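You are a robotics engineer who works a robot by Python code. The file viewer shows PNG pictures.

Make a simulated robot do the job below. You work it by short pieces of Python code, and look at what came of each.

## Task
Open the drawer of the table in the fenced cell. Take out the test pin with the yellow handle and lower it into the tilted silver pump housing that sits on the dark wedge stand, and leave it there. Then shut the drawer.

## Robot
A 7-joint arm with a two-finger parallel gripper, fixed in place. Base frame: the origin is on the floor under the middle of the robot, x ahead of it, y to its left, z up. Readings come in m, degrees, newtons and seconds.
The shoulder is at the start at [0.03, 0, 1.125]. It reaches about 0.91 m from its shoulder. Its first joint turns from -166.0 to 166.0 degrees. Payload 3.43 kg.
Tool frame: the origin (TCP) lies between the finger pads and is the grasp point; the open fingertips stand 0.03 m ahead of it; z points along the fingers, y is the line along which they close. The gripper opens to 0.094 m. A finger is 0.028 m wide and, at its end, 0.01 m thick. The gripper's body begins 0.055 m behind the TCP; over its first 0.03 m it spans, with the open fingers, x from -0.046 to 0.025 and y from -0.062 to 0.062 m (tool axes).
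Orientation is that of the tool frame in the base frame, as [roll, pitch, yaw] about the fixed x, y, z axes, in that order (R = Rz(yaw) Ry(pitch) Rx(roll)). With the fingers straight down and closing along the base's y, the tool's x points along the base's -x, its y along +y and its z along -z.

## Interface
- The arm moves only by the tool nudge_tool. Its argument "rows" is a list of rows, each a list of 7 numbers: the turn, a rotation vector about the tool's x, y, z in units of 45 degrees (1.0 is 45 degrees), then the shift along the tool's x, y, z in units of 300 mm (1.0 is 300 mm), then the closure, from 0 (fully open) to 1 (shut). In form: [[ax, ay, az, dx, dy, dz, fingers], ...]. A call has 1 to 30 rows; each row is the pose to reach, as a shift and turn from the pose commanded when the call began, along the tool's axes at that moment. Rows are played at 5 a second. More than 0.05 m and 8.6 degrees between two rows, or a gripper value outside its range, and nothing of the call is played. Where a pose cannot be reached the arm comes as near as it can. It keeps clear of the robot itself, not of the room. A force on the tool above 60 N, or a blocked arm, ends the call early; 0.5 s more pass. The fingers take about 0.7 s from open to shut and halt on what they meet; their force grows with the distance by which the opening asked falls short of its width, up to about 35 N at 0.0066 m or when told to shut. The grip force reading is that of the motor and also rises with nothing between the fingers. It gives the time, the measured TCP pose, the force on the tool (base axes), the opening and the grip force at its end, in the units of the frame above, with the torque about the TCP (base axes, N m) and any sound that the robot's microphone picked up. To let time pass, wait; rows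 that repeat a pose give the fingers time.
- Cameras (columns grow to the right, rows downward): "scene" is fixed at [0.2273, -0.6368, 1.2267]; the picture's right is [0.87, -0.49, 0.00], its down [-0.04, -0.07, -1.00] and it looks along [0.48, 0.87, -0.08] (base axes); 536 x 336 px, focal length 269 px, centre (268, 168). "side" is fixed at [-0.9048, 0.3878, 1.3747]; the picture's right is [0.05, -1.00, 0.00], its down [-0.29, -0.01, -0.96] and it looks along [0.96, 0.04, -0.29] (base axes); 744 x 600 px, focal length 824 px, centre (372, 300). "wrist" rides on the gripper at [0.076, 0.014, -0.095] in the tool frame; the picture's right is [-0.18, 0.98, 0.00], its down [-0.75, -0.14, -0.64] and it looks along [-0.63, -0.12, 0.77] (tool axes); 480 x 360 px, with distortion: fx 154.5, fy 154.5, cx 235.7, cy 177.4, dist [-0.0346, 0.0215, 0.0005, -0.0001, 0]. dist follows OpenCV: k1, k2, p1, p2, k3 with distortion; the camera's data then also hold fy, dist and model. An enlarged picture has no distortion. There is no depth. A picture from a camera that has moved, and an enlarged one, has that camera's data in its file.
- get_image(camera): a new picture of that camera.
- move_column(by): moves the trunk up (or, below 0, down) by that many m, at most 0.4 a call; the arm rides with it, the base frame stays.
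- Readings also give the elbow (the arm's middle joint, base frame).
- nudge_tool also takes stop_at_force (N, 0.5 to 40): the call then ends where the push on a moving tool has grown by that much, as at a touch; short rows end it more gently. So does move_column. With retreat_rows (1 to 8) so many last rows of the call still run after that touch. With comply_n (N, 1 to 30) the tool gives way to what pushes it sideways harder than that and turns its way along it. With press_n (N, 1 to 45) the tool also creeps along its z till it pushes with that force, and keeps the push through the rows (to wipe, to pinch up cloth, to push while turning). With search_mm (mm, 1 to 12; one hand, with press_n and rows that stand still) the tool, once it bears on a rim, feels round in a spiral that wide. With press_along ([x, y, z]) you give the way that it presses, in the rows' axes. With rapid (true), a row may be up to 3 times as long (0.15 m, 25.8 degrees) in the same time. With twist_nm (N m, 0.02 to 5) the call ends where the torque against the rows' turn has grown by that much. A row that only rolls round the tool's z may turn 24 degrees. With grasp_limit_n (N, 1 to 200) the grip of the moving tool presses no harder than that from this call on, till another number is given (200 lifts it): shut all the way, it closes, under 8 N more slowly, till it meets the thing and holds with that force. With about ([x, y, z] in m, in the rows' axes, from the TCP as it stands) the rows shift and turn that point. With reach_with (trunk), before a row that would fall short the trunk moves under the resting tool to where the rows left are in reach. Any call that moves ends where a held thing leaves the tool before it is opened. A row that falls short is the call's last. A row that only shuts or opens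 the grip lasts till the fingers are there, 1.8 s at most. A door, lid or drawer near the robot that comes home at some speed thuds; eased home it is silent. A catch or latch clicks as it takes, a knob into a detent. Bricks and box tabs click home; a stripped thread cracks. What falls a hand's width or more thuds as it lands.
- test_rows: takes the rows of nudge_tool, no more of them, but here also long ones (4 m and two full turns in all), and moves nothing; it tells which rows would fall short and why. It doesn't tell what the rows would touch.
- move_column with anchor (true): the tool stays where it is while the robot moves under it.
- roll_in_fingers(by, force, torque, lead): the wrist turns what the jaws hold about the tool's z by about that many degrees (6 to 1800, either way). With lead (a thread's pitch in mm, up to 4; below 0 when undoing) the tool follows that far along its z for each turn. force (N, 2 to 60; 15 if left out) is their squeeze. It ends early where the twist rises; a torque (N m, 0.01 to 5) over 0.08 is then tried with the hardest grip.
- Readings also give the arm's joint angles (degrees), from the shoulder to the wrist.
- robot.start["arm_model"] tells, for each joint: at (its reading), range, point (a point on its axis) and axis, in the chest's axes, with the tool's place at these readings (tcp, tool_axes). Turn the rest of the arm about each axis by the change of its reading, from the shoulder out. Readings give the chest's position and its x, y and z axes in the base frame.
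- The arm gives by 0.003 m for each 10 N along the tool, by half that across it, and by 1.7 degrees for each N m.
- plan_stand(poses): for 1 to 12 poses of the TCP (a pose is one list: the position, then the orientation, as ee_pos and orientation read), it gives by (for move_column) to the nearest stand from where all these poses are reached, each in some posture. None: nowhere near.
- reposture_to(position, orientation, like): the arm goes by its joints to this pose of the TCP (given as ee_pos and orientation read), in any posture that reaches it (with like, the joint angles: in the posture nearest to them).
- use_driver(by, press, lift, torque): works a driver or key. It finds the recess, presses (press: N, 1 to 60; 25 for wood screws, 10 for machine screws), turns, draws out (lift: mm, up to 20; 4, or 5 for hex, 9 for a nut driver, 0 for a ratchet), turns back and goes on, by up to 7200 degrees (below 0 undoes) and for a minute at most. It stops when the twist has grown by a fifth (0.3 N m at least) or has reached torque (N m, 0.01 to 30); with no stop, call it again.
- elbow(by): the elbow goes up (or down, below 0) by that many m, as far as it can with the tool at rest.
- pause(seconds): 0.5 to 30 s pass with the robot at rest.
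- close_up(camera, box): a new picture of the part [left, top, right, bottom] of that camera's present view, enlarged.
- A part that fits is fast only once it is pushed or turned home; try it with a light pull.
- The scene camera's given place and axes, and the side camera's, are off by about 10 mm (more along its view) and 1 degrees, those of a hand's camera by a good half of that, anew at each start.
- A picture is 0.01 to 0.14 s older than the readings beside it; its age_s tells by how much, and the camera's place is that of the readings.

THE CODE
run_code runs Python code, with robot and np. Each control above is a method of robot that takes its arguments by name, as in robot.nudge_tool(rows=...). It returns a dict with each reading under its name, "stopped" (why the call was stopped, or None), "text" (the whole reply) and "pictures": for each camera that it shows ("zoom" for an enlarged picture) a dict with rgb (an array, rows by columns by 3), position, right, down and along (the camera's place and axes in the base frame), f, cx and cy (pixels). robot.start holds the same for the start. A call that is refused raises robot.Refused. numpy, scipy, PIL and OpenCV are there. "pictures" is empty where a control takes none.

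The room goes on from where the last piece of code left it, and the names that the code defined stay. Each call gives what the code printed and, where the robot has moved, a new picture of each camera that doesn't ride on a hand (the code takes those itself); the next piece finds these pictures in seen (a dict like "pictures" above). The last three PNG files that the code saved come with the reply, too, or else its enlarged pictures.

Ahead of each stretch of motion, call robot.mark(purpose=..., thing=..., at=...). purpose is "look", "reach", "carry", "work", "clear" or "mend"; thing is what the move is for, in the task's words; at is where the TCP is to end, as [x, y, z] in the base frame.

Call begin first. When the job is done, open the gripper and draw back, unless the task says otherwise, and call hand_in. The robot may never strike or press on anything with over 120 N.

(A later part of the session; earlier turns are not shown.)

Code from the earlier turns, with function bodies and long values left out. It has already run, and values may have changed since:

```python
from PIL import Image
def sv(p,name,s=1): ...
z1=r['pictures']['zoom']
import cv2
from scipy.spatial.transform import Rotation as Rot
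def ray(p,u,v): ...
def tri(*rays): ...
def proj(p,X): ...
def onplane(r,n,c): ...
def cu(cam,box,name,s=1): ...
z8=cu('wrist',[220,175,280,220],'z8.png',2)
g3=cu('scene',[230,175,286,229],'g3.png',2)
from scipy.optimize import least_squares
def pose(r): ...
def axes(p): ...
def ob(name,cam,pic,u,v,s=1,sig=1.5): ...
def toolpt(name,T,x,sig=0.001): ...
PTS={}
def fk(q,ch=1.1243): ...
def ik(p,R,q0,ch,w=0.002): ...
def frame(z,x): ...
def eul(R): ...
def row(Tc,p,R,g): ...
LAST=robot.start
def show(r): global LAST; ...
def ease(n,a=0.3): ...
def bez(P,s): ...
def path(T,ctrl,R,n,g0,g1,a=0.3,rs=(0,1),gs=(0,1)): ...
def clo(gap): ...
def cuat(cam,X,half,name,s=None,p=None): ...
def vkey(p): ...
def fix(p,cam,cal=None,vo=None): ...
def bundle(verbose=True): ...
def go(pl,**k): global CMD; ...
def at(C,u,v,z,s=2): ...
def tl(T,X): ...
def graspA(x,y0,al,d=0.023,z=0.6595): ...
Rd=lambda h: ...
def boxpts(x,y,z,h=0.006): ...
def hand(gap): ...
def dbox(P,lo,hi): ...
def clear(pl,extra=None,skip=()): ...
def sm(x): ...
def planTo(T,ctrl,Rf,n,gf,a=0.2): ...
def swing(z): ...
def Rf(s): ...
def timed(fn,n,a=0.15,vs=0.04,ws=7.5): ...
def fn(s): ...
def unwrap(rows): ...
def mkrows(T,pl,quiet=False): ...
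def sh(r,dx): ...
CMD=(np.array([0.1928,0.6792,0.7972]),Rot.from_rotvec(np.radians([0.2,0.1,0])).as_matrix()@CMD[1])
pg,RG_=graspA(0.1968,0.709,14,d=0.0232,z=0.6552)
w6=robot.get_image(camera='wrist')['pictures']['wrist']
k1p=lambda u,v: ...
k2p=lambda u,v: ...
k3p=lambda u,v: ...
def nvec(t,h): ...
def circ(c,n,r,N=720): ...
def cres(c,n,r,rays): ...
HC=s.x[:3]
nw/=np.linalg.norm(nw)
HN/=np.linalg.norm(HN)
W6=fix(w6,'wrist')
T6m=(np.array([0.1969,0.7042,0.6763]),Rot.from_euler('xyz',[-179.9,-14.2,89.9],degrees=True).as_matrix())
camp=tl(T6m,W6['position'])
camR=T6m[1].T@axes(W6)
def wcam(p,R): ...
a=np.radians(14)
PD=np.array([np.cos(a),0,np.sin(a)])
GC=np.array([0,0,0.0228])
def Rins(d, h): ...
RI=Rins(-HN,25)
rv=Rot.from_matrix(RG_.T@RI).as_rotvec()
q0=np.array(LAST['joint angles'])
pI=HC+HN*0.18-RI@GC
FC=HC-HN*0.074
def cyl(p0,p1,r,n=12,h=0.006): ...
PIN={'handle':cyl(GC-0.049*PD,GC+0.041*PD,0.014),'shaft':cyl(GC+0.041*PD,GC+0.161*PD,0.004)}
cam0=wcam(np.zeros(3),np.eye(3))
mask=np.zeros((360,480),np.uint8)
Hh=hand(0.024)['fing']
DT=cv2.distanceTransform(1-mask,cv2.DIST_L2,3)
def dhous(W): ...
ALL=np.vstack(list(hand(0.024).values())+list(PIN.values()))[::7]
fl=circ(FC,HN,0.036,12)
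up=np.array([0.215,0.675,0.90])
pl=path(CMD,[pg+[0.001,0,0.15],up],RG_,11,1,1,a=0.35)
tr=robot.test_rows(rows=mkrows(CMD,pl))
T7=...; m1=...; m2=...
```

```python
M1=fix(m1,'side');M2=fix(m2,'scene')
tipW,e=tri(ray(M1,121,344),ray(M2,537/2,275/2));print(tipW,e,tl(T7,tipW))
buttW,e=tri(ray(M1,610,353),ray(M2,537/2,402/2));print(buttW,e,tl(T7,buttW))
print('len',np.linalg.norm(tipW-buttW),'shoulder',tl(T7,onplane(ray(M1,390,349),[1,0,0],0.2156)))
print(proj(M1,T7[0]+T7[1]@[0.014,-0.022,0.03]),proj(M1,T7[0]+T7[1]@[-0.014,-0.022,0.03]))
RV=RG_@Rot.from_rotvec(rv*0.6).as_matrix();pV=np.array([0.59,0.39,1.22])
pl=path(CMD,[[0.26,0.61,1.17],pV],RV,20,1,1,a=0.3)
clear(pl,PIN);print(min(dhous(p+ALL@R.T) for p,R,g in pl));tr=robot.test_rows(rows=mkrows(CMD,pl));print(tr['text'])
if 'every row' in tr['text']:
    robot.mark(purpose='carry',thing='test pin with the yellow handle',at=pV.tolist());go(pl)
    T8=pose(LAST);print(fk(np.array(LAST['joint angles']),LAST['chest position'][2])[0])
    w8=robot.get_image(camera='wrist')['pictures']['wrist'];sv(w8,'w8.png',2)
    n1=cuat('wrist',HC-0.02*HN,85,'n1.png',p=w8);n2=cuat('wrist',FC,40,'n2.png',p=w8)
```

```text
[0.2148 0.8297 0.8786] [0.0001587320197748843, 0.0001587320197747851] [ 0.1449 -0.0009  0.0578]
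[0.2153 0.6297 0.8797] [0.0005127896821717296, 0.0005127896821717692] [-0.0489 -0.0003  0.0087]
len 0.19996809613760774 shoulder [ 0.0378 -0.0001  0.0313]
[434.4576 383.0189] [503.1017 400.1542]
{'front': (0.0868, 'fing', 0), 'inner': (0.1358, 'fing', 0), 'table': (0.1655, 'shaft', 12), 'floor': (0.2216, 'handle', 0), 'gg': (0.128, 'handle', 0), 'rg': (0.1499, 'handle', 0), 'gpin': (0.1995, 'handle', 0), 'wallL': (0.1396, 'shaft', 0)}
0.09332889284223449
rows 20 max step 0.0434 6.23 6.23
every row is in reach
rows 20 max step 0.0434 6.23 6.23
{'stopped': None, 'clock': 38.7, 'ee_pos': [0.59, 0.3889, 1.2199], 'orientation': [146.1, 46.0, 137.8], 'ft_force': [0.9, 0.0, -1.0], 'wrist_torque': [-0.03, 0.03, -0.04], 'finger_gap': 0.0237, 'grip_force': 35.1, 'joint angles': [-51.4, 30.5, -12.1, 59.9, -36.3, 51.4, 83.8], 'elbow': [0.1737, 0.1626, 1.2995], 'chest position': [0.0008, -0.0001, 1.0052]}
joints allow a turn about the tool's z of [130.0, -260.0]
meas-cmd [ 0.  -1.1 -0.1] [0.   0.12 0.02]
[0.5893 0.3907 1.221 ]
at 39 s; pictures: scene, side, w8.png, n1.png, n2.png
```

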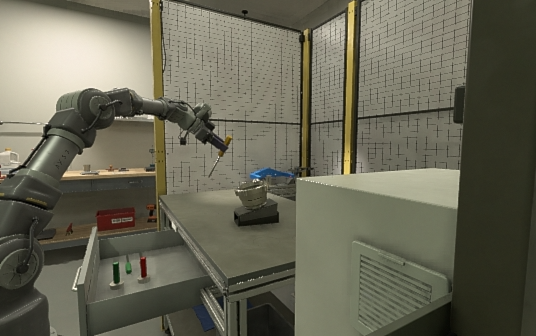

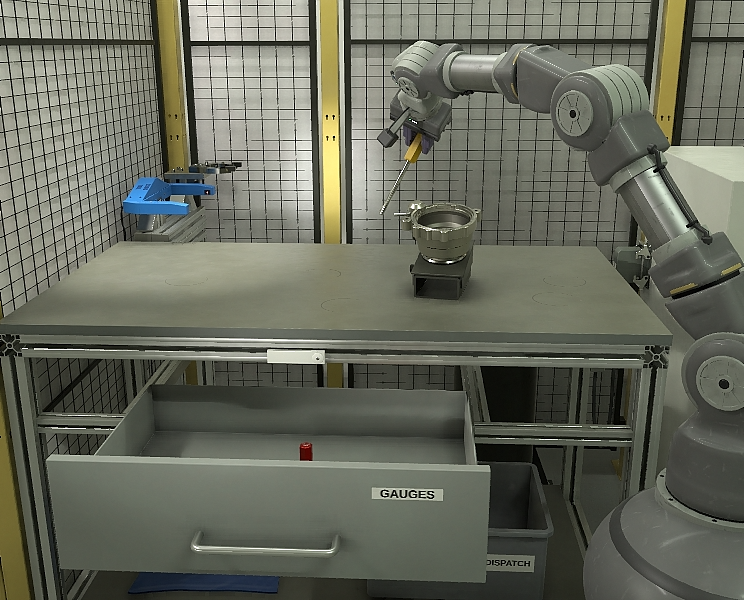

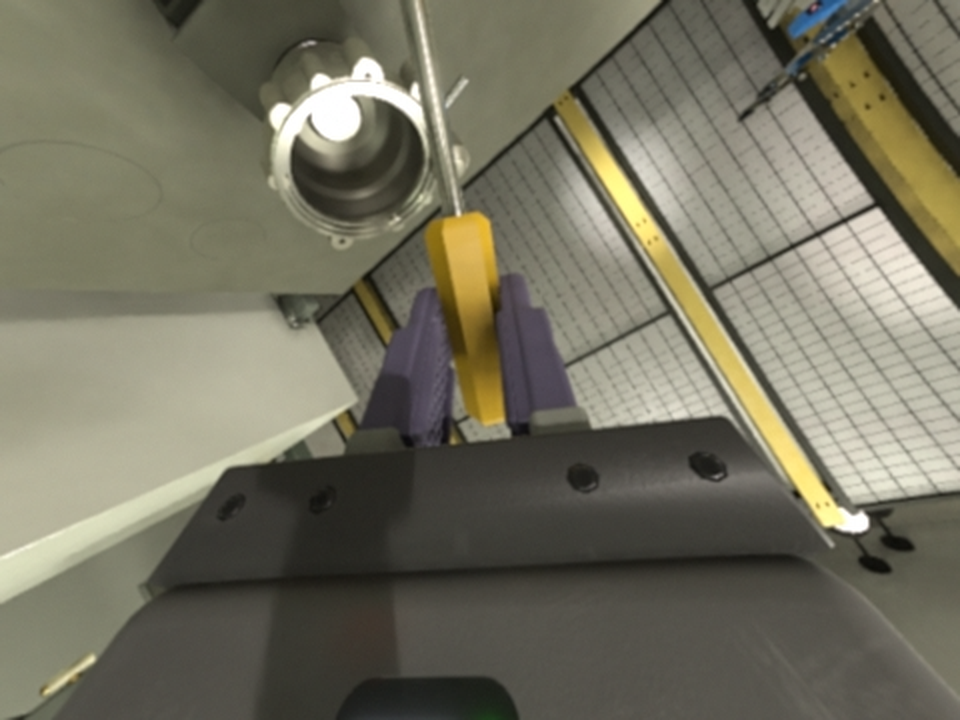

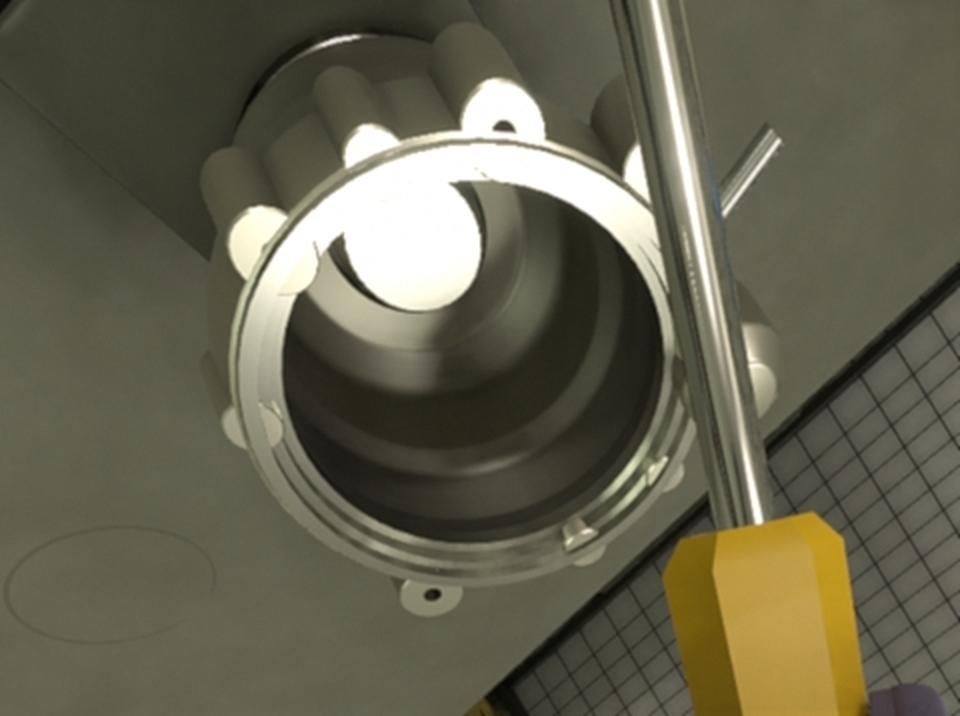

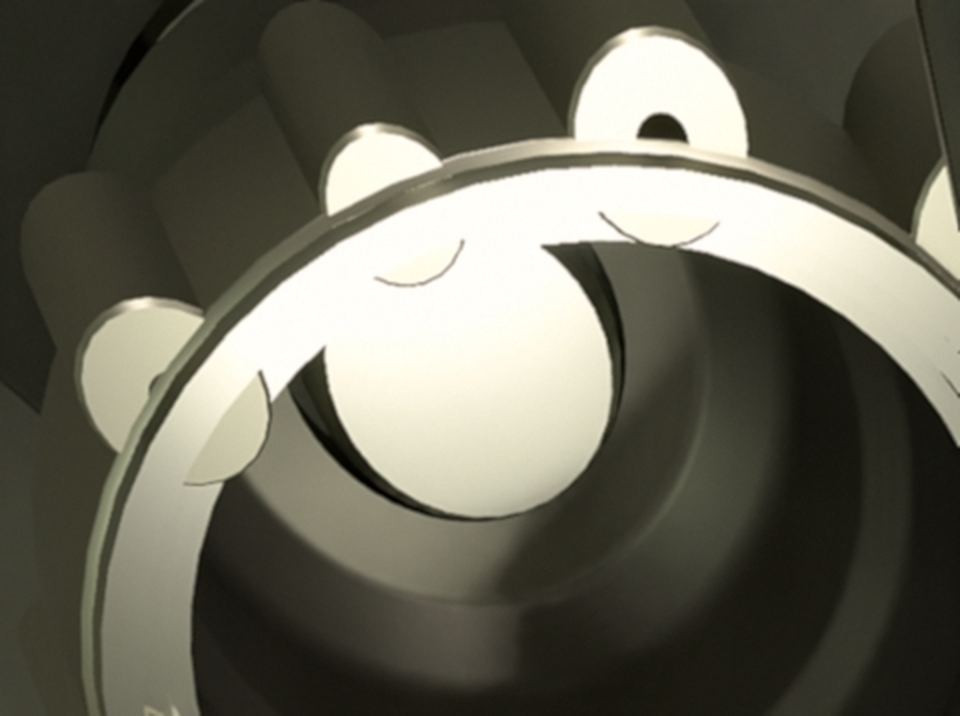

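```python
n3=cuat('wrist',HC-0.015*HN+[0.02,-0.02,0],55,'n3.png',p=w8)
im=np.asarray(n3['rgb']).astype(float);im=(255*(im/255)**0.55).astype('uint8');Image.fromarray(im).resize((1440,1080),Image.LANCZOS).save('n3.png')
im=np.asarray(n2['rgb']).astype(float);im=(255*(im/255)**0.55).astype('uint8');Image.fromarray(im).resize((1440,1080),Image.LANCZOS).save('n2.png')
print(n2['rgb'].shape)
for i in range(4):
    r=robot.get_image(camera='wrist');print({k:v for k,v in r.items() if k!='pictures'})
```

```text
(358, 480, 3)
{'stopped': None, 'text': 'taken', 'taken': ''}
{'stopped': None, 'text': 'taken', 'taken': ''}
{'stopped': None, 'text': 'taken', 'taken': ''}
{'stopped': None, 'text': 'taken', 'taken': ''}
at 39 s; pictures: n3.png, n2.png
```

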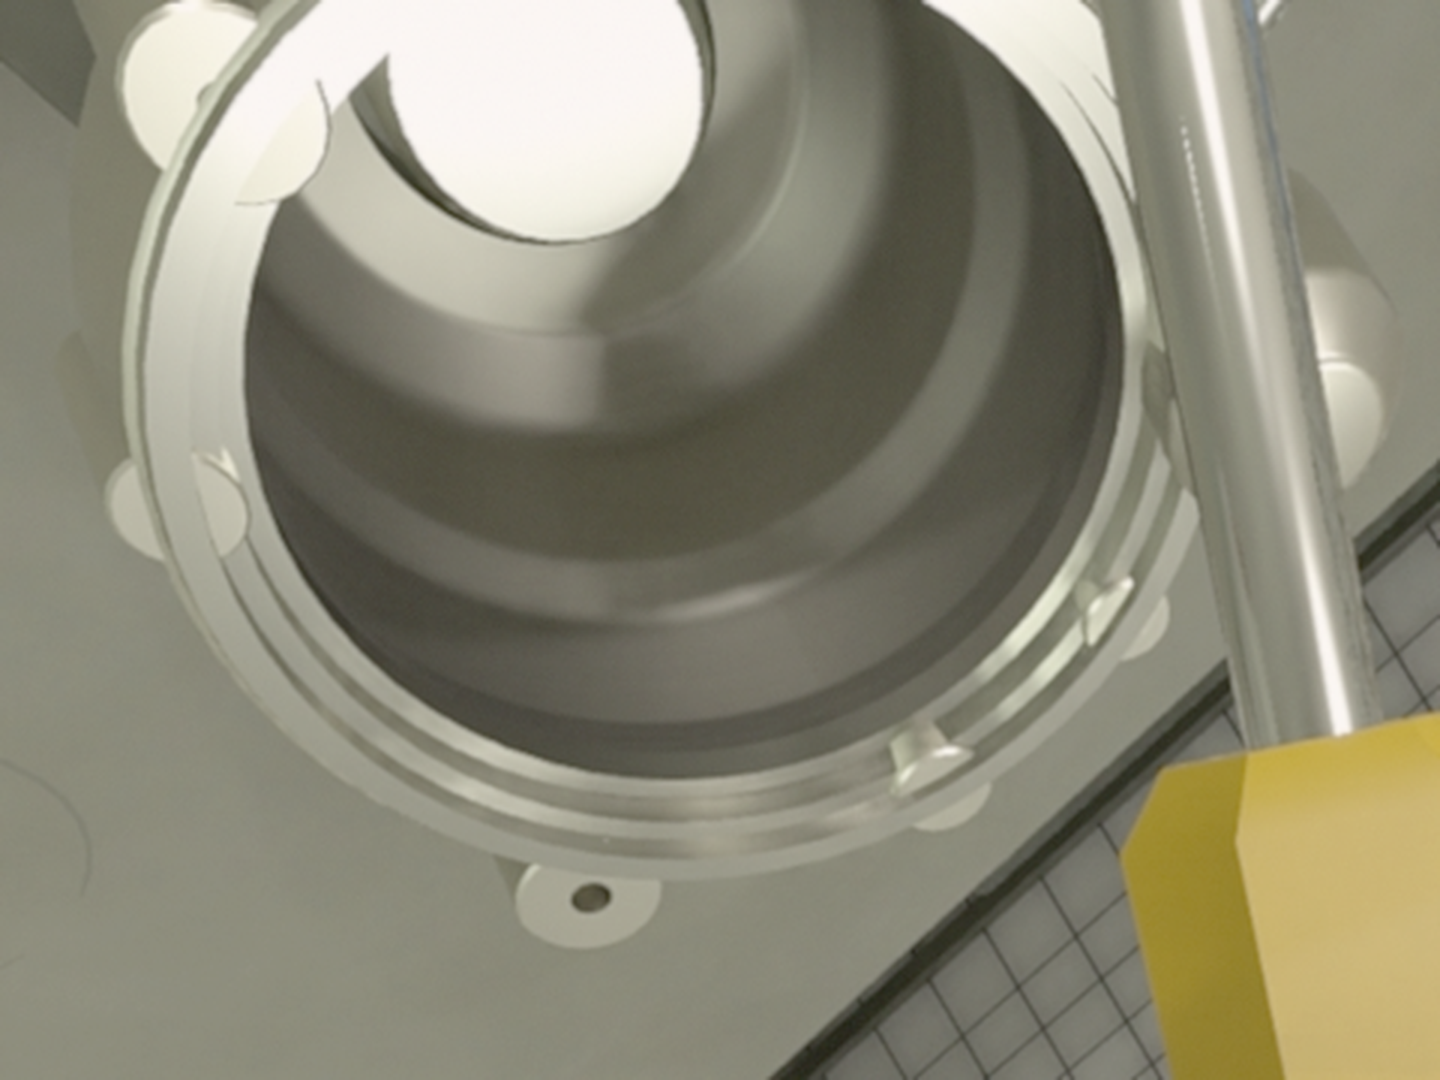

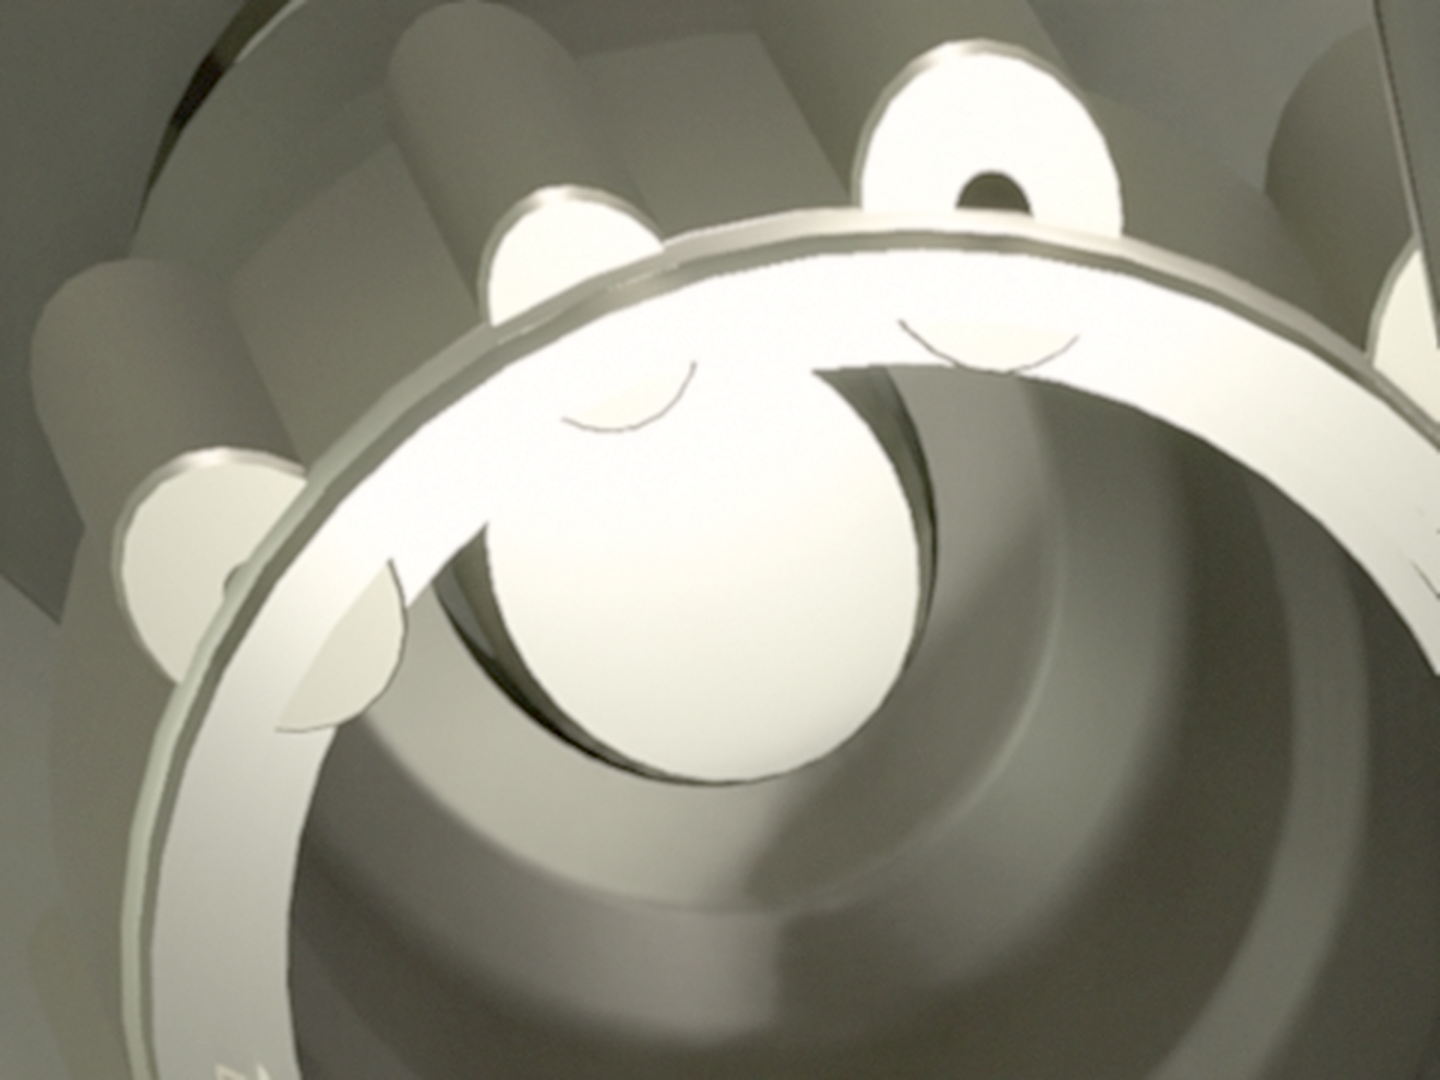

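```python
ob('holeR','side',z1,150+1098/3,70+212/3,1,1);ob('holeR','scene',g3,110+977/5,10+282/5,1,0.7);ob('holeR','wrist',n1,432,594,2,1)
ob('holeFL','side',z1,150+279/3,70+428/3,1,1.5);ob('holeFL','wrist',z8,100+987/4,210+335/4,1,1.5);ob('holeFL','wrist',n2,662,139,2,2)
ob('holeL','side',z1,150+140/3,70+326/3,1,1);ob('holeL','scene',g3,110+316/5,10+250/5,1,1)
bundle(False)
Z1=fix(z1,'side');G3=fix(g3,'scene');Z8=fix(z8,'wrist');N1=fix(n1,'wrist');N2=fix(n2,'wrist');N3=fix(n3,'wrist')
sy2=1080/n2['rgb'].shape[0];sy3=1080/n3['rgb'].shape[0]
r2=lambda L:[ray(N2,u/3,v/sy2) for u,v in L];r3=lambda L:[ray(N3,u/3,v/sy3) for u,v in L]
K1=lambda L:[k1p(*p) for p in L];K2=lambda L:[k2p(*p) for p in L];K3=lambda L:[k3p(*p) for p in L]
rings={
'rim':K1([(192,300),(1099,280),(650,104),(420,140),(900,128),(1000,168),(480,473),(850,455),(1000,395)])+K2([(86,395),(1061,175),(930,130),(500,198),(300,264),(250,445),(600,395),(850,314)])+K3([(600,236),(400,270),(800,262)])+r2([(950,250),(700,279),(1200,287),(400,442),(230,680),(153,950)])+r3([(700,879),(900,846),(1100,692),(450,833),(250,680),(148,350)]),
'lip':K1([(272,365),(1019,340),(650,216),(450,246),(850,236)])+r3([(700,779),(500,733),(350,617),(245,370),(900,720),(1050,565),(1125,330)])+K2([(400,336),(600,283),(850,247)]),
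'disc':K3([(393,316),(430,357),(480,383),(545,393),(610,378),(665,335),(692,287)])+r2([(488,540),(520,660),(600,746),(720,780),(850,735),(920,590),(885,450),(825,378)]),
'gap':r2([(437,600),(480,665),(560,738),(715,786),(938,540),(920,445),(890,372)])+K3([(378,318),(712,286)]),
'floor':K3([(300,362),(360,418),(440,455),(540,470),(650,450),(730,400),(793,318)])+r2([(372,725),(480,835),(620,897),(760,910),(900,860),(1000,760),(1060,580),(1035,420)]),
'cone':r3([(262,280),(380,380),(570,432),(720,400),(830,290),(890,120)])+K3([(235,425),(330,515),(520,572),(700,535),(840,440)]),
'step1':r3([(260,420),(420,520),(640,562),(800,520),(920,400),(975,200)])+K1([(750,438),(600,445)]),
'step2':r3([(290,500),(450,590),(650,622),(820,580),(960,440),(1028,210)])+K1([(700,372),(550,388),(850,386)]),
'wall':r3([(450,670),(660,722),(850,675),(1000,550)])+K1([(660,260),(450,300),(900,292)]),
'cb1':K1([(222,300),(1070,280),(650,138)])+r3([(700,824),(500,779),(300,618)]),
'rimin':K1([(650,112),(212,300),(1076,280)])+r3([(700,858),(500,819),(300,688),(192,350)]),
}
names=list(rings)
def fr(x):
    n=nvec(x[3],x[4]);out=[cres(x[:3],n,x[5],rings['rim'])]
    for i,k in enumerate(['lip','disc','floor']):out.append(cres(x[:3]-n*x[6+2*i],n,x[7+2*i],rings[k]))
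    return np.concatenate(out)
s=least_squares(fr,[*HC,0.23,2.95,0.064,0.012,0.053,0.07,0.02,0.076,0.035],diff_step=1e-3)
HC=s.x[:3];HN=nvec(*s.x[3:5]);print(HC,np.degrees(s.x[3:5]),s.x[5:],s.fun.std())
nw=np.cross(PTS['wBR']-PTS['wFR'],PTS['wFL']-PTS['wFR']);nw/=np.linalg.norm(nw);print(nw,HN)
for k,d0,r0 in[('lip',.012,.053),('disc',.07,.02),('gap',.076,.022),('floor',.076,.035),('cone',.068,.046),('step1',.045,.048),('step2',.04,.053),('wall',.02,.053),('cb1',.005,.06),('rimin',.001,.06)]:
    s2=least_squares(lambda x:cres(HC-HN*(x[0]-1),HN,x[1]-1,rings[k]),[d0+1,r0+1],diff_step=3e-4);print(k,(s2.x-1)*1000,s2.fun.round(1))
```

```text
scene [-0.3565  0.2579  0.0076] [3.1397 7.0703 3.0679] +- [0.12 0.14 0.1 ] [2.6 2.2 2.5]
side [-0.5586 -0.5263 -0.0962] [-3.8636 -2.9194 -3.6866] +- [0.12 0.11 0.08] [2.8 3.  2.6]
wrist [ 0.0323 -0.636  -0.2416] [ 0.4637 -0.72    8.6874] +- [0.13 0.13 0.12] [0.7 0.8 0.7]
cost 17.188871446133795
[0.7026 0.34   1.0521] [ 13.1018 167.8532] [0.0648 0.0119 0.0538 0.0745 0.0202 0.0773 0.0356] 0.7064156013734355
[-0.219   0.0461  0.9746] [-0.2216  0.0477  0.974 ]
lip [11.8839 53.8346] [-0.5 -0.2 -1.4 -1.7 -1.3  2.4  0.5 -1.  -1.1  2.3  0.5  0.8  0.6 -0.2
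 -0.6]
disc [74.5359 20.1726] [ 0.  -0.4 -0.3  0.1  0.2 -0.1  0.3 -0.3  0.2  0.4 -0.1 -0.1  0.  -0.
 -0. ]
gap [80.5334 24.3958] [ 0.5  0.2  0.1  0.2 -0.2 -0.5 -0.2 -0.4  0.5]
floor [77.2576 35.6206] [-0.2 -0.4 -0.3  0.1  0.5  0.1  0.1  0.5  0.6 -0.   0.1 -0.1 -0.2 -0.
 -0.6]
cone [69.0955 45.3947] [ 0.5  0.  -0.4 -0.  -1.1 -0.5 -0.4 -0.1  0.7  0.3  1.2]
step1 [48.7512 51.3796] [ 2.3 -0.3 -0.5  0.5 -0.4 -2.2  1.1 -0.2]
step2 [38.9159 53.6377] [ 1.8 -0.2 -0.6  0.2 -1.  -1.1  0.4 -0.8  1.4]
wall [21.2777 54.5789] [-0.2  0.4  0.2 -0.3  0.4 -1.3  0.8]
cb1 [ 3.8983 58.5932] [ 2.1  2.5  0.8 -0.6 -2.2 -2.5]
rimin [ 0.5039 60.8923] [ 0.6  0.6  0.5  0.  -1.1 -0.3 -0.2]
at 39 s; pictures: none, as the robot has not moved
```

```python
M1=fix(m1,'side');M2=fix(m2,'scene')
TIP=tl(T7,tri(ray(M1,121,344),ray(M2,537/2,275/2))[0]);BUTT=tl(T7,tri(ray(M1,610,353),ray(M2,537/2,402/2))[0]);print(TIP,BUTT)
mid=CMD[0]+CMD[1]@(TIP+BUTT)/2
o1=cuat('side',mid,62,'o1.png');o2=cuat('scene',mid,45,'o2.png');O1=fix(o1,'side');O2=fix(o2,'scene')
for X in(TIP,BUTT):print(proj(O1,CMD[0]+CMD[1]@X),proj(O2,CMD[0]+CMD[1]@X)*2)
```

```text
[ 0.1449 -0.0004  0.0577] [-0.0489 -0.0003  0.0087]
[216.5497 591.6027] [414.9708 571.2284]
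[526.9743   8.2711] [663.3128  85.2746]
at 39 s; pictures: o1.png, o2.png
```

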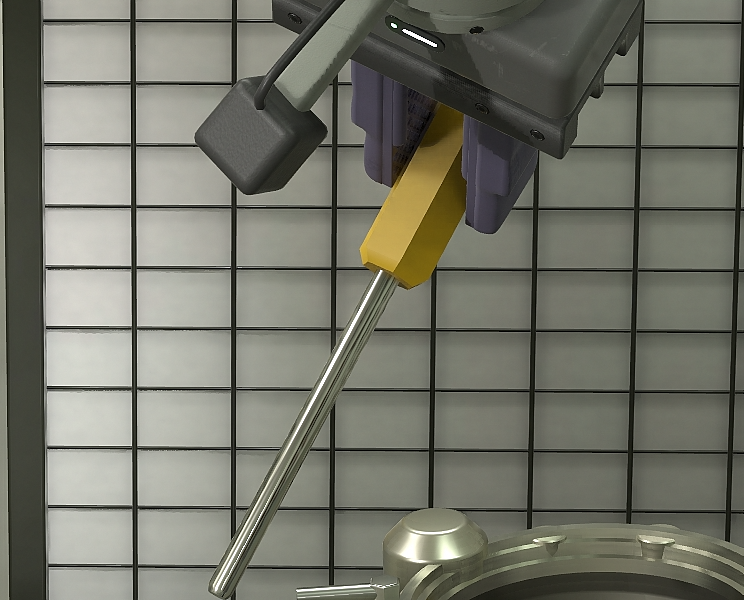

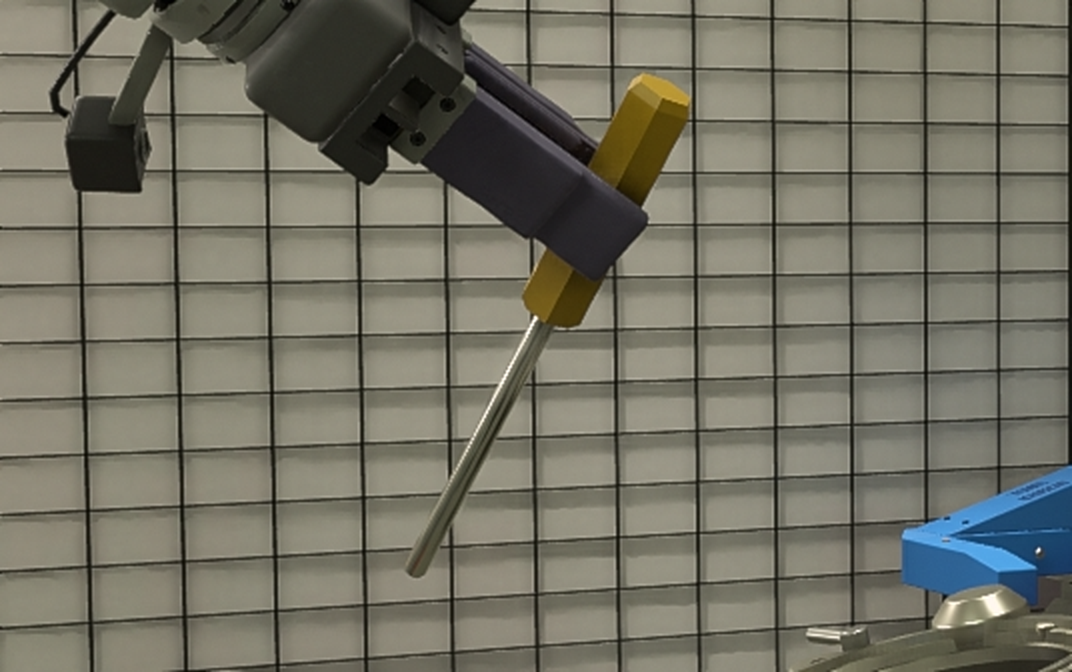

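```python
from matplotlib.path import Path as MP
```

```text
Traceback (most recent call last):
  File "code38", line 2, in <module>
    from matplotlib.path import Path as MP
ModuleNotFoundError: No module named 'matplotlib'
at 39 s; pictures: none, as the robot has not moved
```

```python
HN=(HN+nw)/2;HN/=np.linalg.norm(HN)
HU=np.array([0,0,1.])-HN*HN[2];HU/=np.linalg.norm(HU);HV=np.cross(HN,HU)
PD=(TIP-BUTT)/np.linalg.norm(TIP-BUTT);PD[1]=0;PD/=np.linalg.norm(PD)
prof=np.array([(-5,-74.5),(20.2,-74.5),(21,-81),(24.4,-80.5),(35.6,-77.3),(45.4,-69),(49,-64),(51,-48),(54,-39),(54,-12),(57,-11),(57.5,-5),(60,-4),(61,0),(65,0),(66,-3),(66,-24),(61,-25),(56,-68),(47,-88),(-5,-88)])/1000
def hf(W):v=W-HC;return np.stack([v@HU,v@HV,v@HN],-1)
KN=hf(tri(k1p(277,97),k2p(733,75))[0]);print('knob',KN,'lugs',hf(PTS['holeR']),hf(PTS['holeL']),hf(PTS['holeFL']))
def sdf(W):
    L=hf(W);Q=np.stack([np.hypot(L[:,0],L[:,1]),L[:,2]],1);best=np.full(len(Q),9.);ins=np.zeros(len(Q),bool)
    for a,b in zip(prof,np.roll(prof,-1,0)):
        t=np.clip((Q-a)@(b-a)/((b-a)@(b-a)),0,1);best=np.minimum(best,np.linalg.norm(Q-a-np.outer(t,b-a),axis=1))
        if a[1]!=b[1]:ins^=((a[1]>Q[:,1])!=(b[1]>Q[:,1]))&(Q[:,0]<(b[0]-a[0])*(Q[:,1]-a[1])/(b[1]-a[1])+a[0])
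    d=np.where(ins,-best,best)
    for c,r in[(KN,0.018),(hf(PTS['holeR']),0.011),(hf(PTS['holeL']),0.011),(hf(PTS['holeL'])+[0.008,0.01,0.012],0.025)]:
        d=np.minimum(d,np.hypot(np.maximum(np.hypot(L[:,0]-c[0],L[:,1]-c[1])-r,0),np.maximum(L[:,2]-c[2],0)))
    return d
PIN={'handle':cyl(TIP-0.2*PD,TIP-0.113*PD,0.0122,h=0.002),'shaft':cyl(TIP-0.11*PD,TIP-0.001*PD,0.004,h=0.002)}
def place(tip,beta,psi,az=0):
    b,ps,az=np.radians([beta,psi,az]);u=np.cos(az)*HU+np.sin(az)*HV;v=np.cross(HN,u)
    d=-(np.sin(b)*u+np.cos(b)*HN);e1=np.cos(b)*u-np.sin(b)*HN;e=np.cos(ps)*e1+np.sin(ps)*v
    A=np.array([PD,[0,1,0],np.cross(PD,[0,1,0])]).T;B=np.array([d,np.cross(e,d),e]).T;R=B@A.T
    return HC+tip[0]*HU+tip[1]*HV+tip[2]*HN-R@TIP,R
def hc(p,R,gap=0.024,pin=True):
    H=hand(gap)
    if pin:H.update(PIN)
    return {k:round(float(sdf(p+P_@R.T).min()*1000),1) for k,P_ in H.items()}
q8=np.array(LAST['joint angles'])
for psi in (35,45,55):
  for beta in (45,46,47):
    p,R=place([-0.036,0,-0.074],beta,psi);q,e=ik(p,R,q8,1.005)
    print(psi,beta,p,np.linalg.norm(p-0.205*R[:,2]-[0.03,0,1.005]).round(3),q.round(0),round(e,1),hc(p,R,0.04))
  pe,Re=place([-0.03,0,0.0],32,psi)
  print(robot.test_rows(rows=mkrows(CMD,[(pe,Re,1),(p,R,1)],True))['text'])
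```

```text
knob [0.039  0.0614 0.0091] lugs [ 0.036  -0.0598 -0.0014] [-0.0222  0.0685 -0.0003] [-0.0511  0.0421 -0.0013]
35 45 [0.7482 0.3187 1.1121] 0.672 [-10.  49.  29.  47. -18.  37.  18.] 0.0 {'fing': 11.2, 'body': 56.2, 'box': 92.1, 'brk': 138.5, 'head': 121.7, 'cam': 70.4, 'wrist': 94.6, 'handle': 4.1, 'shaft': 2.0}
35 46 [0.7506 0.3182 1.1109] 0.676 [-10.  50.  29.  45. -16.  39.  17.] 0.0 {'fing': 10.6, 'body': 55.0, 'box': 91.2, 'brk': 137.2, 'head': 120.4, 'cam': 70.1, 'wrist': 94.1, 'handle': 2.0, 'shaft': 1.9}
35 47 [0.753  0.3177 1.1096] 0.68 [-11.  51.  28.  42. -15.  41.  17.] 0.0 {'fing': 10.4, 'body': 53.8, 'box': 90.3, 'brk': 136.0, 'head': 119.2, 'cam': 69.8, 'wrist': 93.5, 'handle': 0.2, 'shaft': 1.9}
every row is in reach
45 45 [0.7495 0.3156 1.1109] 0.67 [ -1.  53.  44.  48. -16.  35.   6.] 0.0 {'fing': 10.6, 'body': 48.8, 'box': 87.9, 'brk': 131.0, 'head': 115.0, 'cam': 67.1, 'wrist': 89.6, 'handle': 4.4, 'shaft': 2.1}
45 46 [0.7519 0.3151 1.1097] 0.673 [ -2.  53.  43.  46. -14.  37.   5.] 0.0 {'fing': 10.3, 'body': 47.9, 'box': 87.2, 'brk': 130.0, 'head': 113.9, 'cam': 66.6, 'wrist': 88.4, 'handle': 2.3, 'shaft': 2.0}
45 47 [0.7542 0.3146 1.1084] 0.677 [ -3.  54.  42.  44. -13.  39.   4.] 0.0 {'fing': 10.4, 'body': 47.0, 'box': 86.6, 'brk': 128.9, 'head': 112.7, 'cam': 66.1, 'wrist': 87.3, 'handle': 0.4, 'shaft': 1.9}
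every row is in reach
55 45 [0.7512 0.3128 1.1095] 0.674 [  4.  58.  56.  46. -13.  38.  -8.] 0.0 {'fing': 10.2, 'body': 43.8, 'box': 85.1, 'brk': 124.8, 'head': 107.8, 'cam': 65.3, 'wrist': 82.5, 'handle': 4.1, 'shaft': 2.0}
55 46 [0.7536 0.3123 1.1082] 0.678 [  3.  59.  54.  44. -11.  39.  -8.] 0.0 {'fing': 10.2, 'body': 43.1, 'box': 84.7, 'brk': 123.9, 'head': 106.5, 'cam': 64.8, 'wrist': 81.6, 'handle': 2.0, 'shaft': 1.9}
55 47 [0.7559 0.3118 1.1069] 0.681 [ 2. 59. 53. 42. -9. 41. -9.] 0.0 {'fing': 10.6, 'body': 42.5, 'box': 84.4, 'brk': 123.1, 'head': 105.2, 'cam': 64.3, 'wrist': 80.7, 'handle': 0.2, 'shaft': 1.9}
every row is in reach
at 39 s; pictures: scene, side
```

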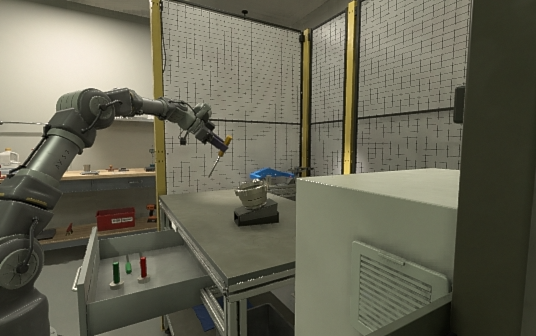

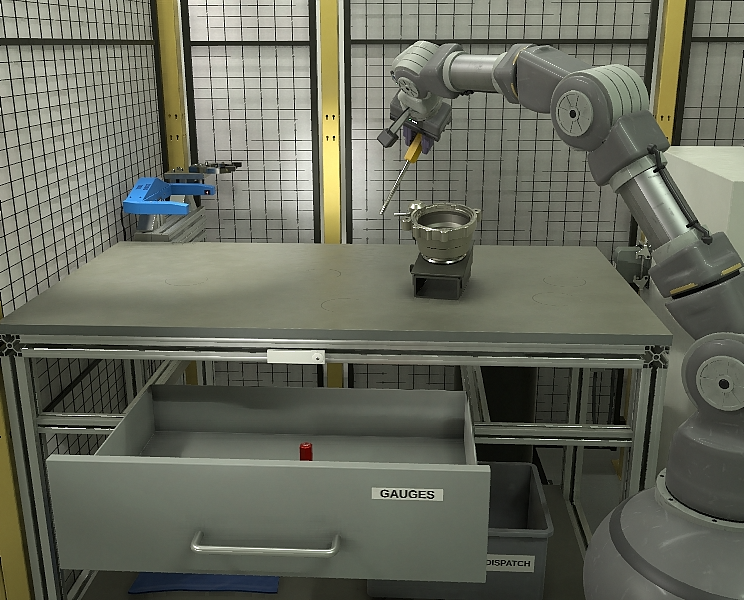

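```python
PSI=45
pe,Re=place([-0.022,0,0.008],30,PSI)
t0=CMD[0]+CMD[1]@TIP;te=pe+Re@TIP;R0=CMD[1].copy();rve=Rot.from_matrix(R0.T@Re).as_rotvec()
def fn(s):
    R=R0@Rot.from_rotvec(rve*s).as_matrix();return bez([t0,te+HN*0.05,te],s)-R@TIP,R,1
pl=timed(fn,13,a=0.35)
for p,R,g in pl:print(hf(p+R@TIP),min(hc(p,R).values()),np.linalg.norm(p-0.205*R[:,2]-[0.03,0,1.005]).round(3))
tr=robot.test_rows(rows=mkrows(CMD,pl+[(*place([-0.035,0,-0.075],42,PSI),1),(*place([-0.036,0,-0.075],48,PSI),1)]));print(tr['text'])
if 'every row' in tr['text'] and min(min(hc(p,R).values()) for p,R,g in pl)>15:
    robot.mark(purpose='carry',thing='test pin with the yellow handle',at=pe.tolist());go(pl)
    T9=pose(LAST);print(fk(np.array(LAST['joint angles']),LAST['chest position'][2])[0],CMD[0])
    w9=robot.get_image(camera='wrist')['pictures']['wrist'];sv(w9,'w9.png',2)
    o1=cuat('side',HC+[0,0,0.04],62,'o1.png');o2=cuat('scene',HC+[0,0,0.04],45,'o2.png');O1=fix(o1,'side');O2=fix(o2,'scene')
    for X in(TIP,BUTT):print(proj(O1,CMD[0]+CMD[1]@X),proj(O2,CMD[0]+CMD[1]@X)*2)
```

```text
[-0.1494  0.0856  0.0656] 116.3 0.644
[-0.1436  0.0817  0.0653] 111.5 0.643
[-0.1304  0.0728  0.0642] 100.7 0.642
[-0.1111  0.0599  0.0619] 83.2 0.64
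[-0.0901  0.0457  0.0584] 65.2 0.639
[-0.0706  0.0326  0.0535] 52.6 0.64
[-0.0533  0.021   0.0471] 46.1 0.64
[-0.0391  0.0115  0.0389] 44.4 0.641
[-0.0289  0.0047  0.029 ] 43.1 0.642
[-0.0237  0.0011  0.019 ] 40.8 0.642
[-0.0222  0.0001  0.0118] 37.9 0.642
[-0.022   0.      0.0085] 36.5 0.642
[-0.022  0.     0.008] 36.3 0.642
rows 15 max step 0.1006 12.0 12.31
every row is in reach
rows 13 max step 0.0235 6.25 6.25
{'stopped': None, 'clock': 41.6, 'ee_pos': [0.708, 0.3226, 1.2077], 'orientation': [154.8, 61.5, -170.8], 'ft_force': [0.1, 0.0, -1.0], 'wrist_torque': [-0.04, 0.0, 0.01], 'finger_gap': 0.0237, 'grip_force': 35.4, 'joint angles': [-3.6, 36.9, 34.5, 61.2, -10.9, 23.2, 3.0], 'elbow': [0.2713, 0.0359, 1.2784], 'chest position': [0.0009, -0.0002, 1.0052]}
joints allow a turn about the tool's z of [210.0, -200.0]
meas-cmd [ 0.7 -1.9  0.5] [-0.06 -0.28 -0.08]
[0.7066 0.3244 1.2085] [0.7073 0.3245 1.2072]
[356.1291 425.8747] [470.2317 447.1014]
[ 403.05   -189.8681] [ 634.6198 -119.8612]
at 42 s; pictures: scene, side, w9.png, o1.png, o2.png
```

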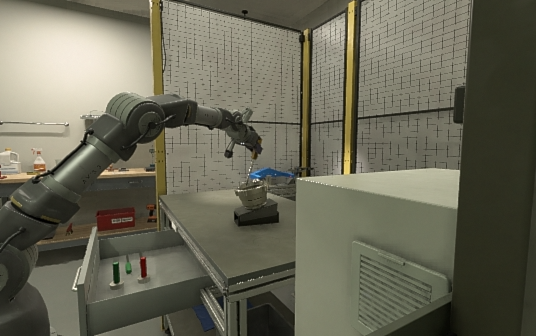

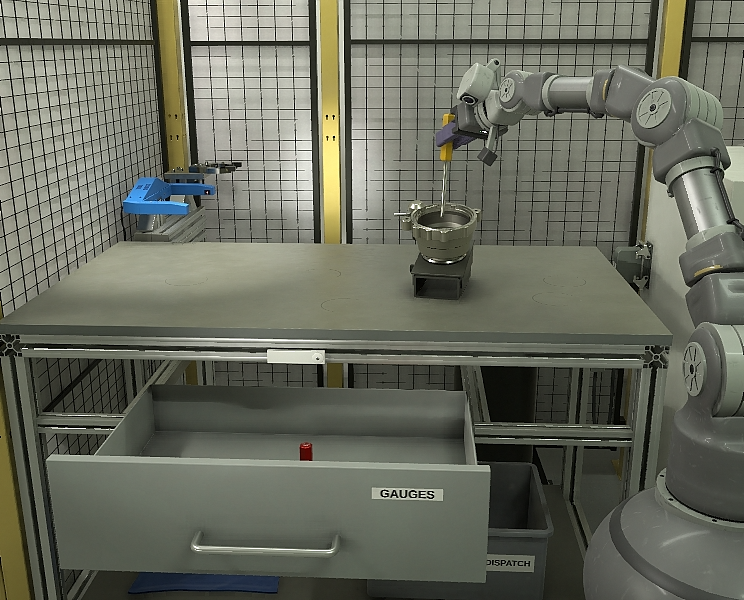

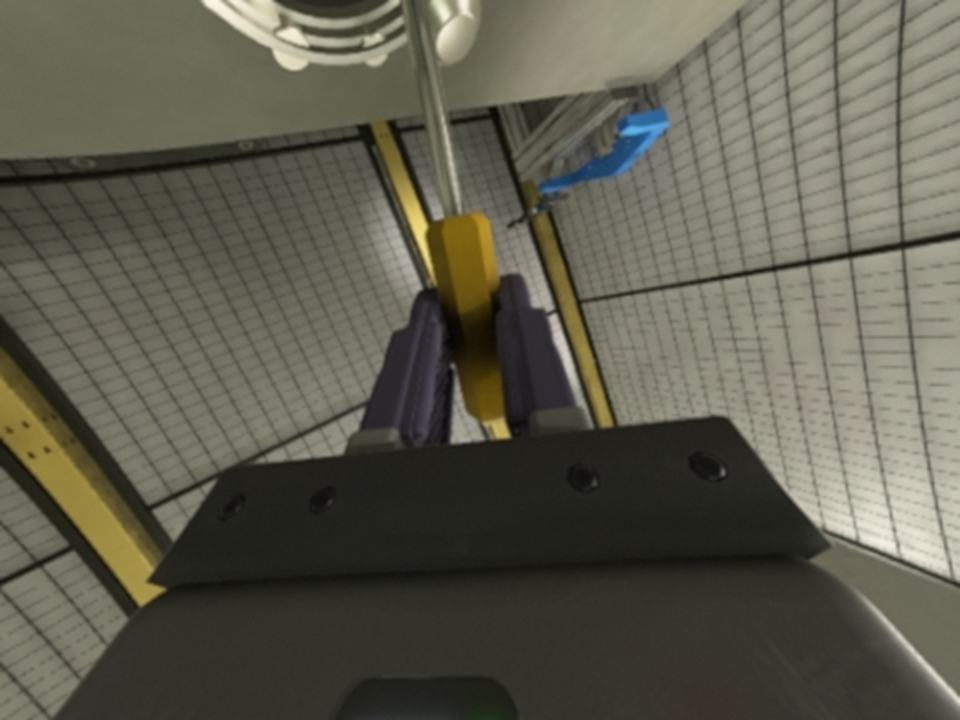

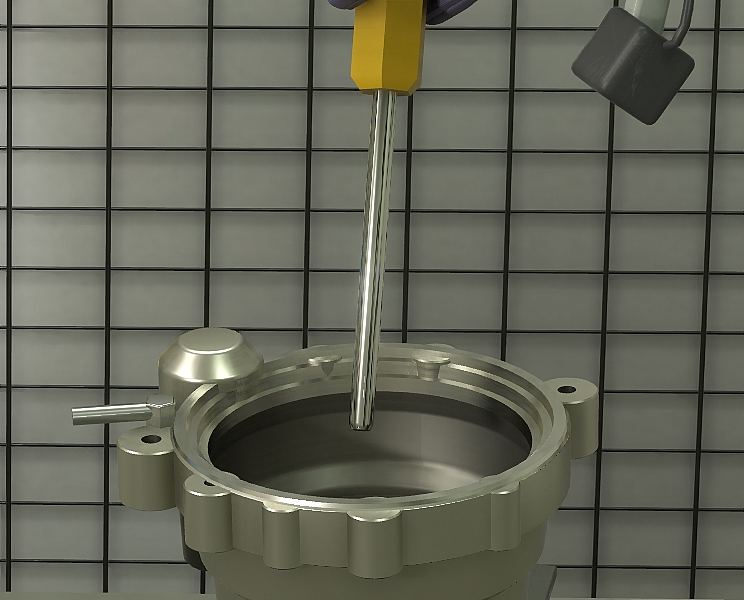

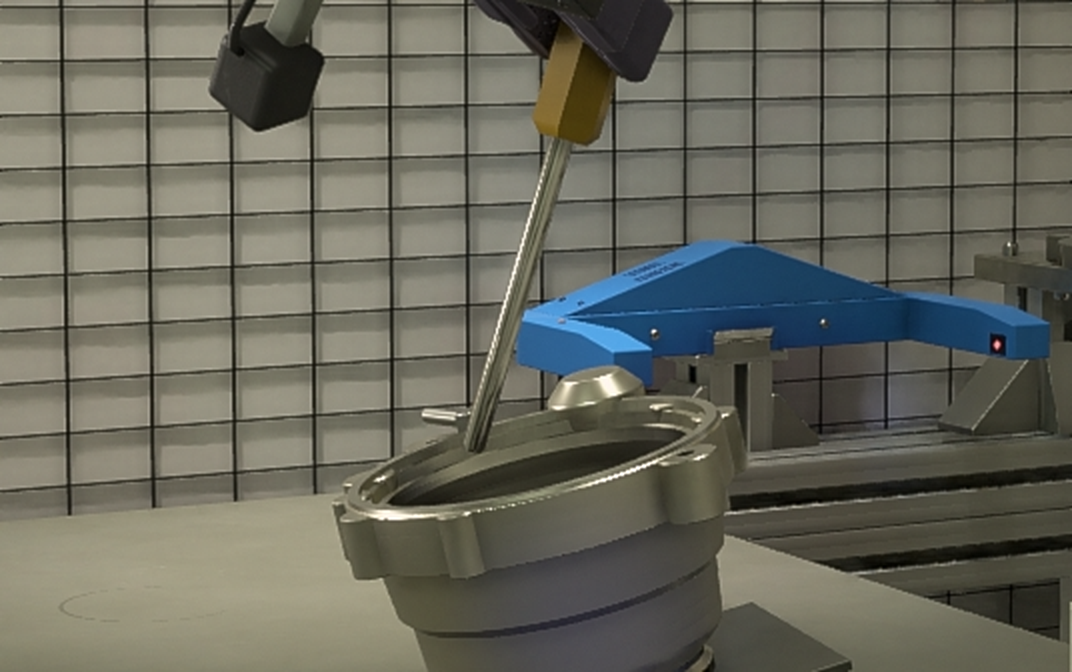

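```python
tw,e=tri(ray(O1,361,427),ray(O2,473/2,448/2));off=tw-(CMD[0]+CMD[1]@TIP);print(off,e,hf(tw))
CMD=(CMD[0]+off,CMD[1])
steps=np.array([2,3.5]+[4.5]*14+[3.5,2.5,2,1.6]+[1.3]*10)/1000
hs=0.008-np.cumsum(steps);print(hs)
pl=[]
for h in hs:
    k=min(1,(0.008-h)/0.078);pl.append((*place([-0.022-0.0125*k,hf(tw)[1]*(1-k),h],30+12*k,PSI),1))
print([min(hc(p,R).values()) for p,R,g in pl])
robot.mark(purpose='carry',thing='test pin with the yellow handle into the pump housing',at=place([-0.0345,0,-0.076],42,PSI)[0].tolist())
r=go(pl,stop_at_force=2.5)
T10=pose(LAST);pf,Rf_,_=fk(np.array(LAST['joint angles']),LAST['chest position'][2]);print(hf(T10[0]+T10[1]@TIP),hf(pf+Rf_@TIP))
w10=robot.get_image(camera='wrist')['pictures']['wrist'];p3=cu('wrist',[110,0,370,215],'p3.png',2)
o1=cuat('side',HC+[0,0,0.02],62,'o1.png');o2=cuat('scene',HC+[0.02,0,0.02],45,'o2.png');O1=fix(o1,'side');O2=fix(o2,'scene')
for X in(TIP,TIP-0.11*PD,BUTT):print(proj(O1,T10[0]+T10[1]@X),proj(O2,T10[0]+T10[1]@X)*2)
```

```text
[ 0.0003 -0.0016 -0.0003] [0.0001462062132388426, 0.00014620621323812585] [-0.0215 -0.0015  0.0076]
[ 0.006   0.0025 -0.002  -0.0065 -0.011  -0.0155 -0.02   -0.0245 -0.029
 -0.0335 -0.038  -0.0425 -0.047  -0.0515 -0.056  -0.0605 -0.064  -0.0665
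 -0.0685 -0.0701 -0.0714 -0.0727 -0.074  -0.0753 -0.0766 -0.0779 -0.0792
 -0.0805 -0.0818 -0.0831]
[35.1, 33.1, 30.4, 28.1, 26.5, 25.5, 24.8, 24.1, 23.5, 22.8, 22.1, 20.2, 18.2, 16.9, 15.7, 14.4, 12.3, 10.1, 8.0, 6.4, 5.2, 3.9, 2.7, 1.4, 0.2, -1.1, -2.3, -3.6, -4.4, -4.9]
rows 30 max step 0.0056 0.69 0.69
{'stopped': "stopped in row 27: the force on the tool changed by as much as was asked; the commanded pose now lies on the row's line, as far along as the tool got", 'clock': 47.8, 'ee_pos': [0.7443, 0.3168, 1.1138], 'orientation': [147.6, 49.8, -176.7], 'ft_force': [-0.5, -0.5, -1.0], 'wrist_torque': [0.05, 0.06, -0.02], 'finger_gap': 0.0237, 'grip_force': 35.1, 'joint angles': [-3.0, 48.6, 36.5, 53.5, -7.4, 29.6, 1.2], 'elbow': [0.3221, 0.0386, 1.2302], 'chest position': [0.0008, -0.0002, 1.0052]}
joints allow a turn about the tool's z of [200.0, -200.0]
stopped in row 27 the force on the tool changed by as much as was asked; the commanded pose now lies on the row's line, as far along as the tool got
meas-cmd [0. 0. 0.] [0. 0. 0.]
[-0.0343  0.0006 -0.0748] [-0.035   0.0022 -0.0735]
[353.7023 609.3169] [437.0244 633.2307]
[391.0799 293.0434] [587.2802 347.9259]
[420.5366  40.0695] [708.288  117.1677]
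at 48 s; pictures: scene, side, p3.png, o1.png, o2.png
```

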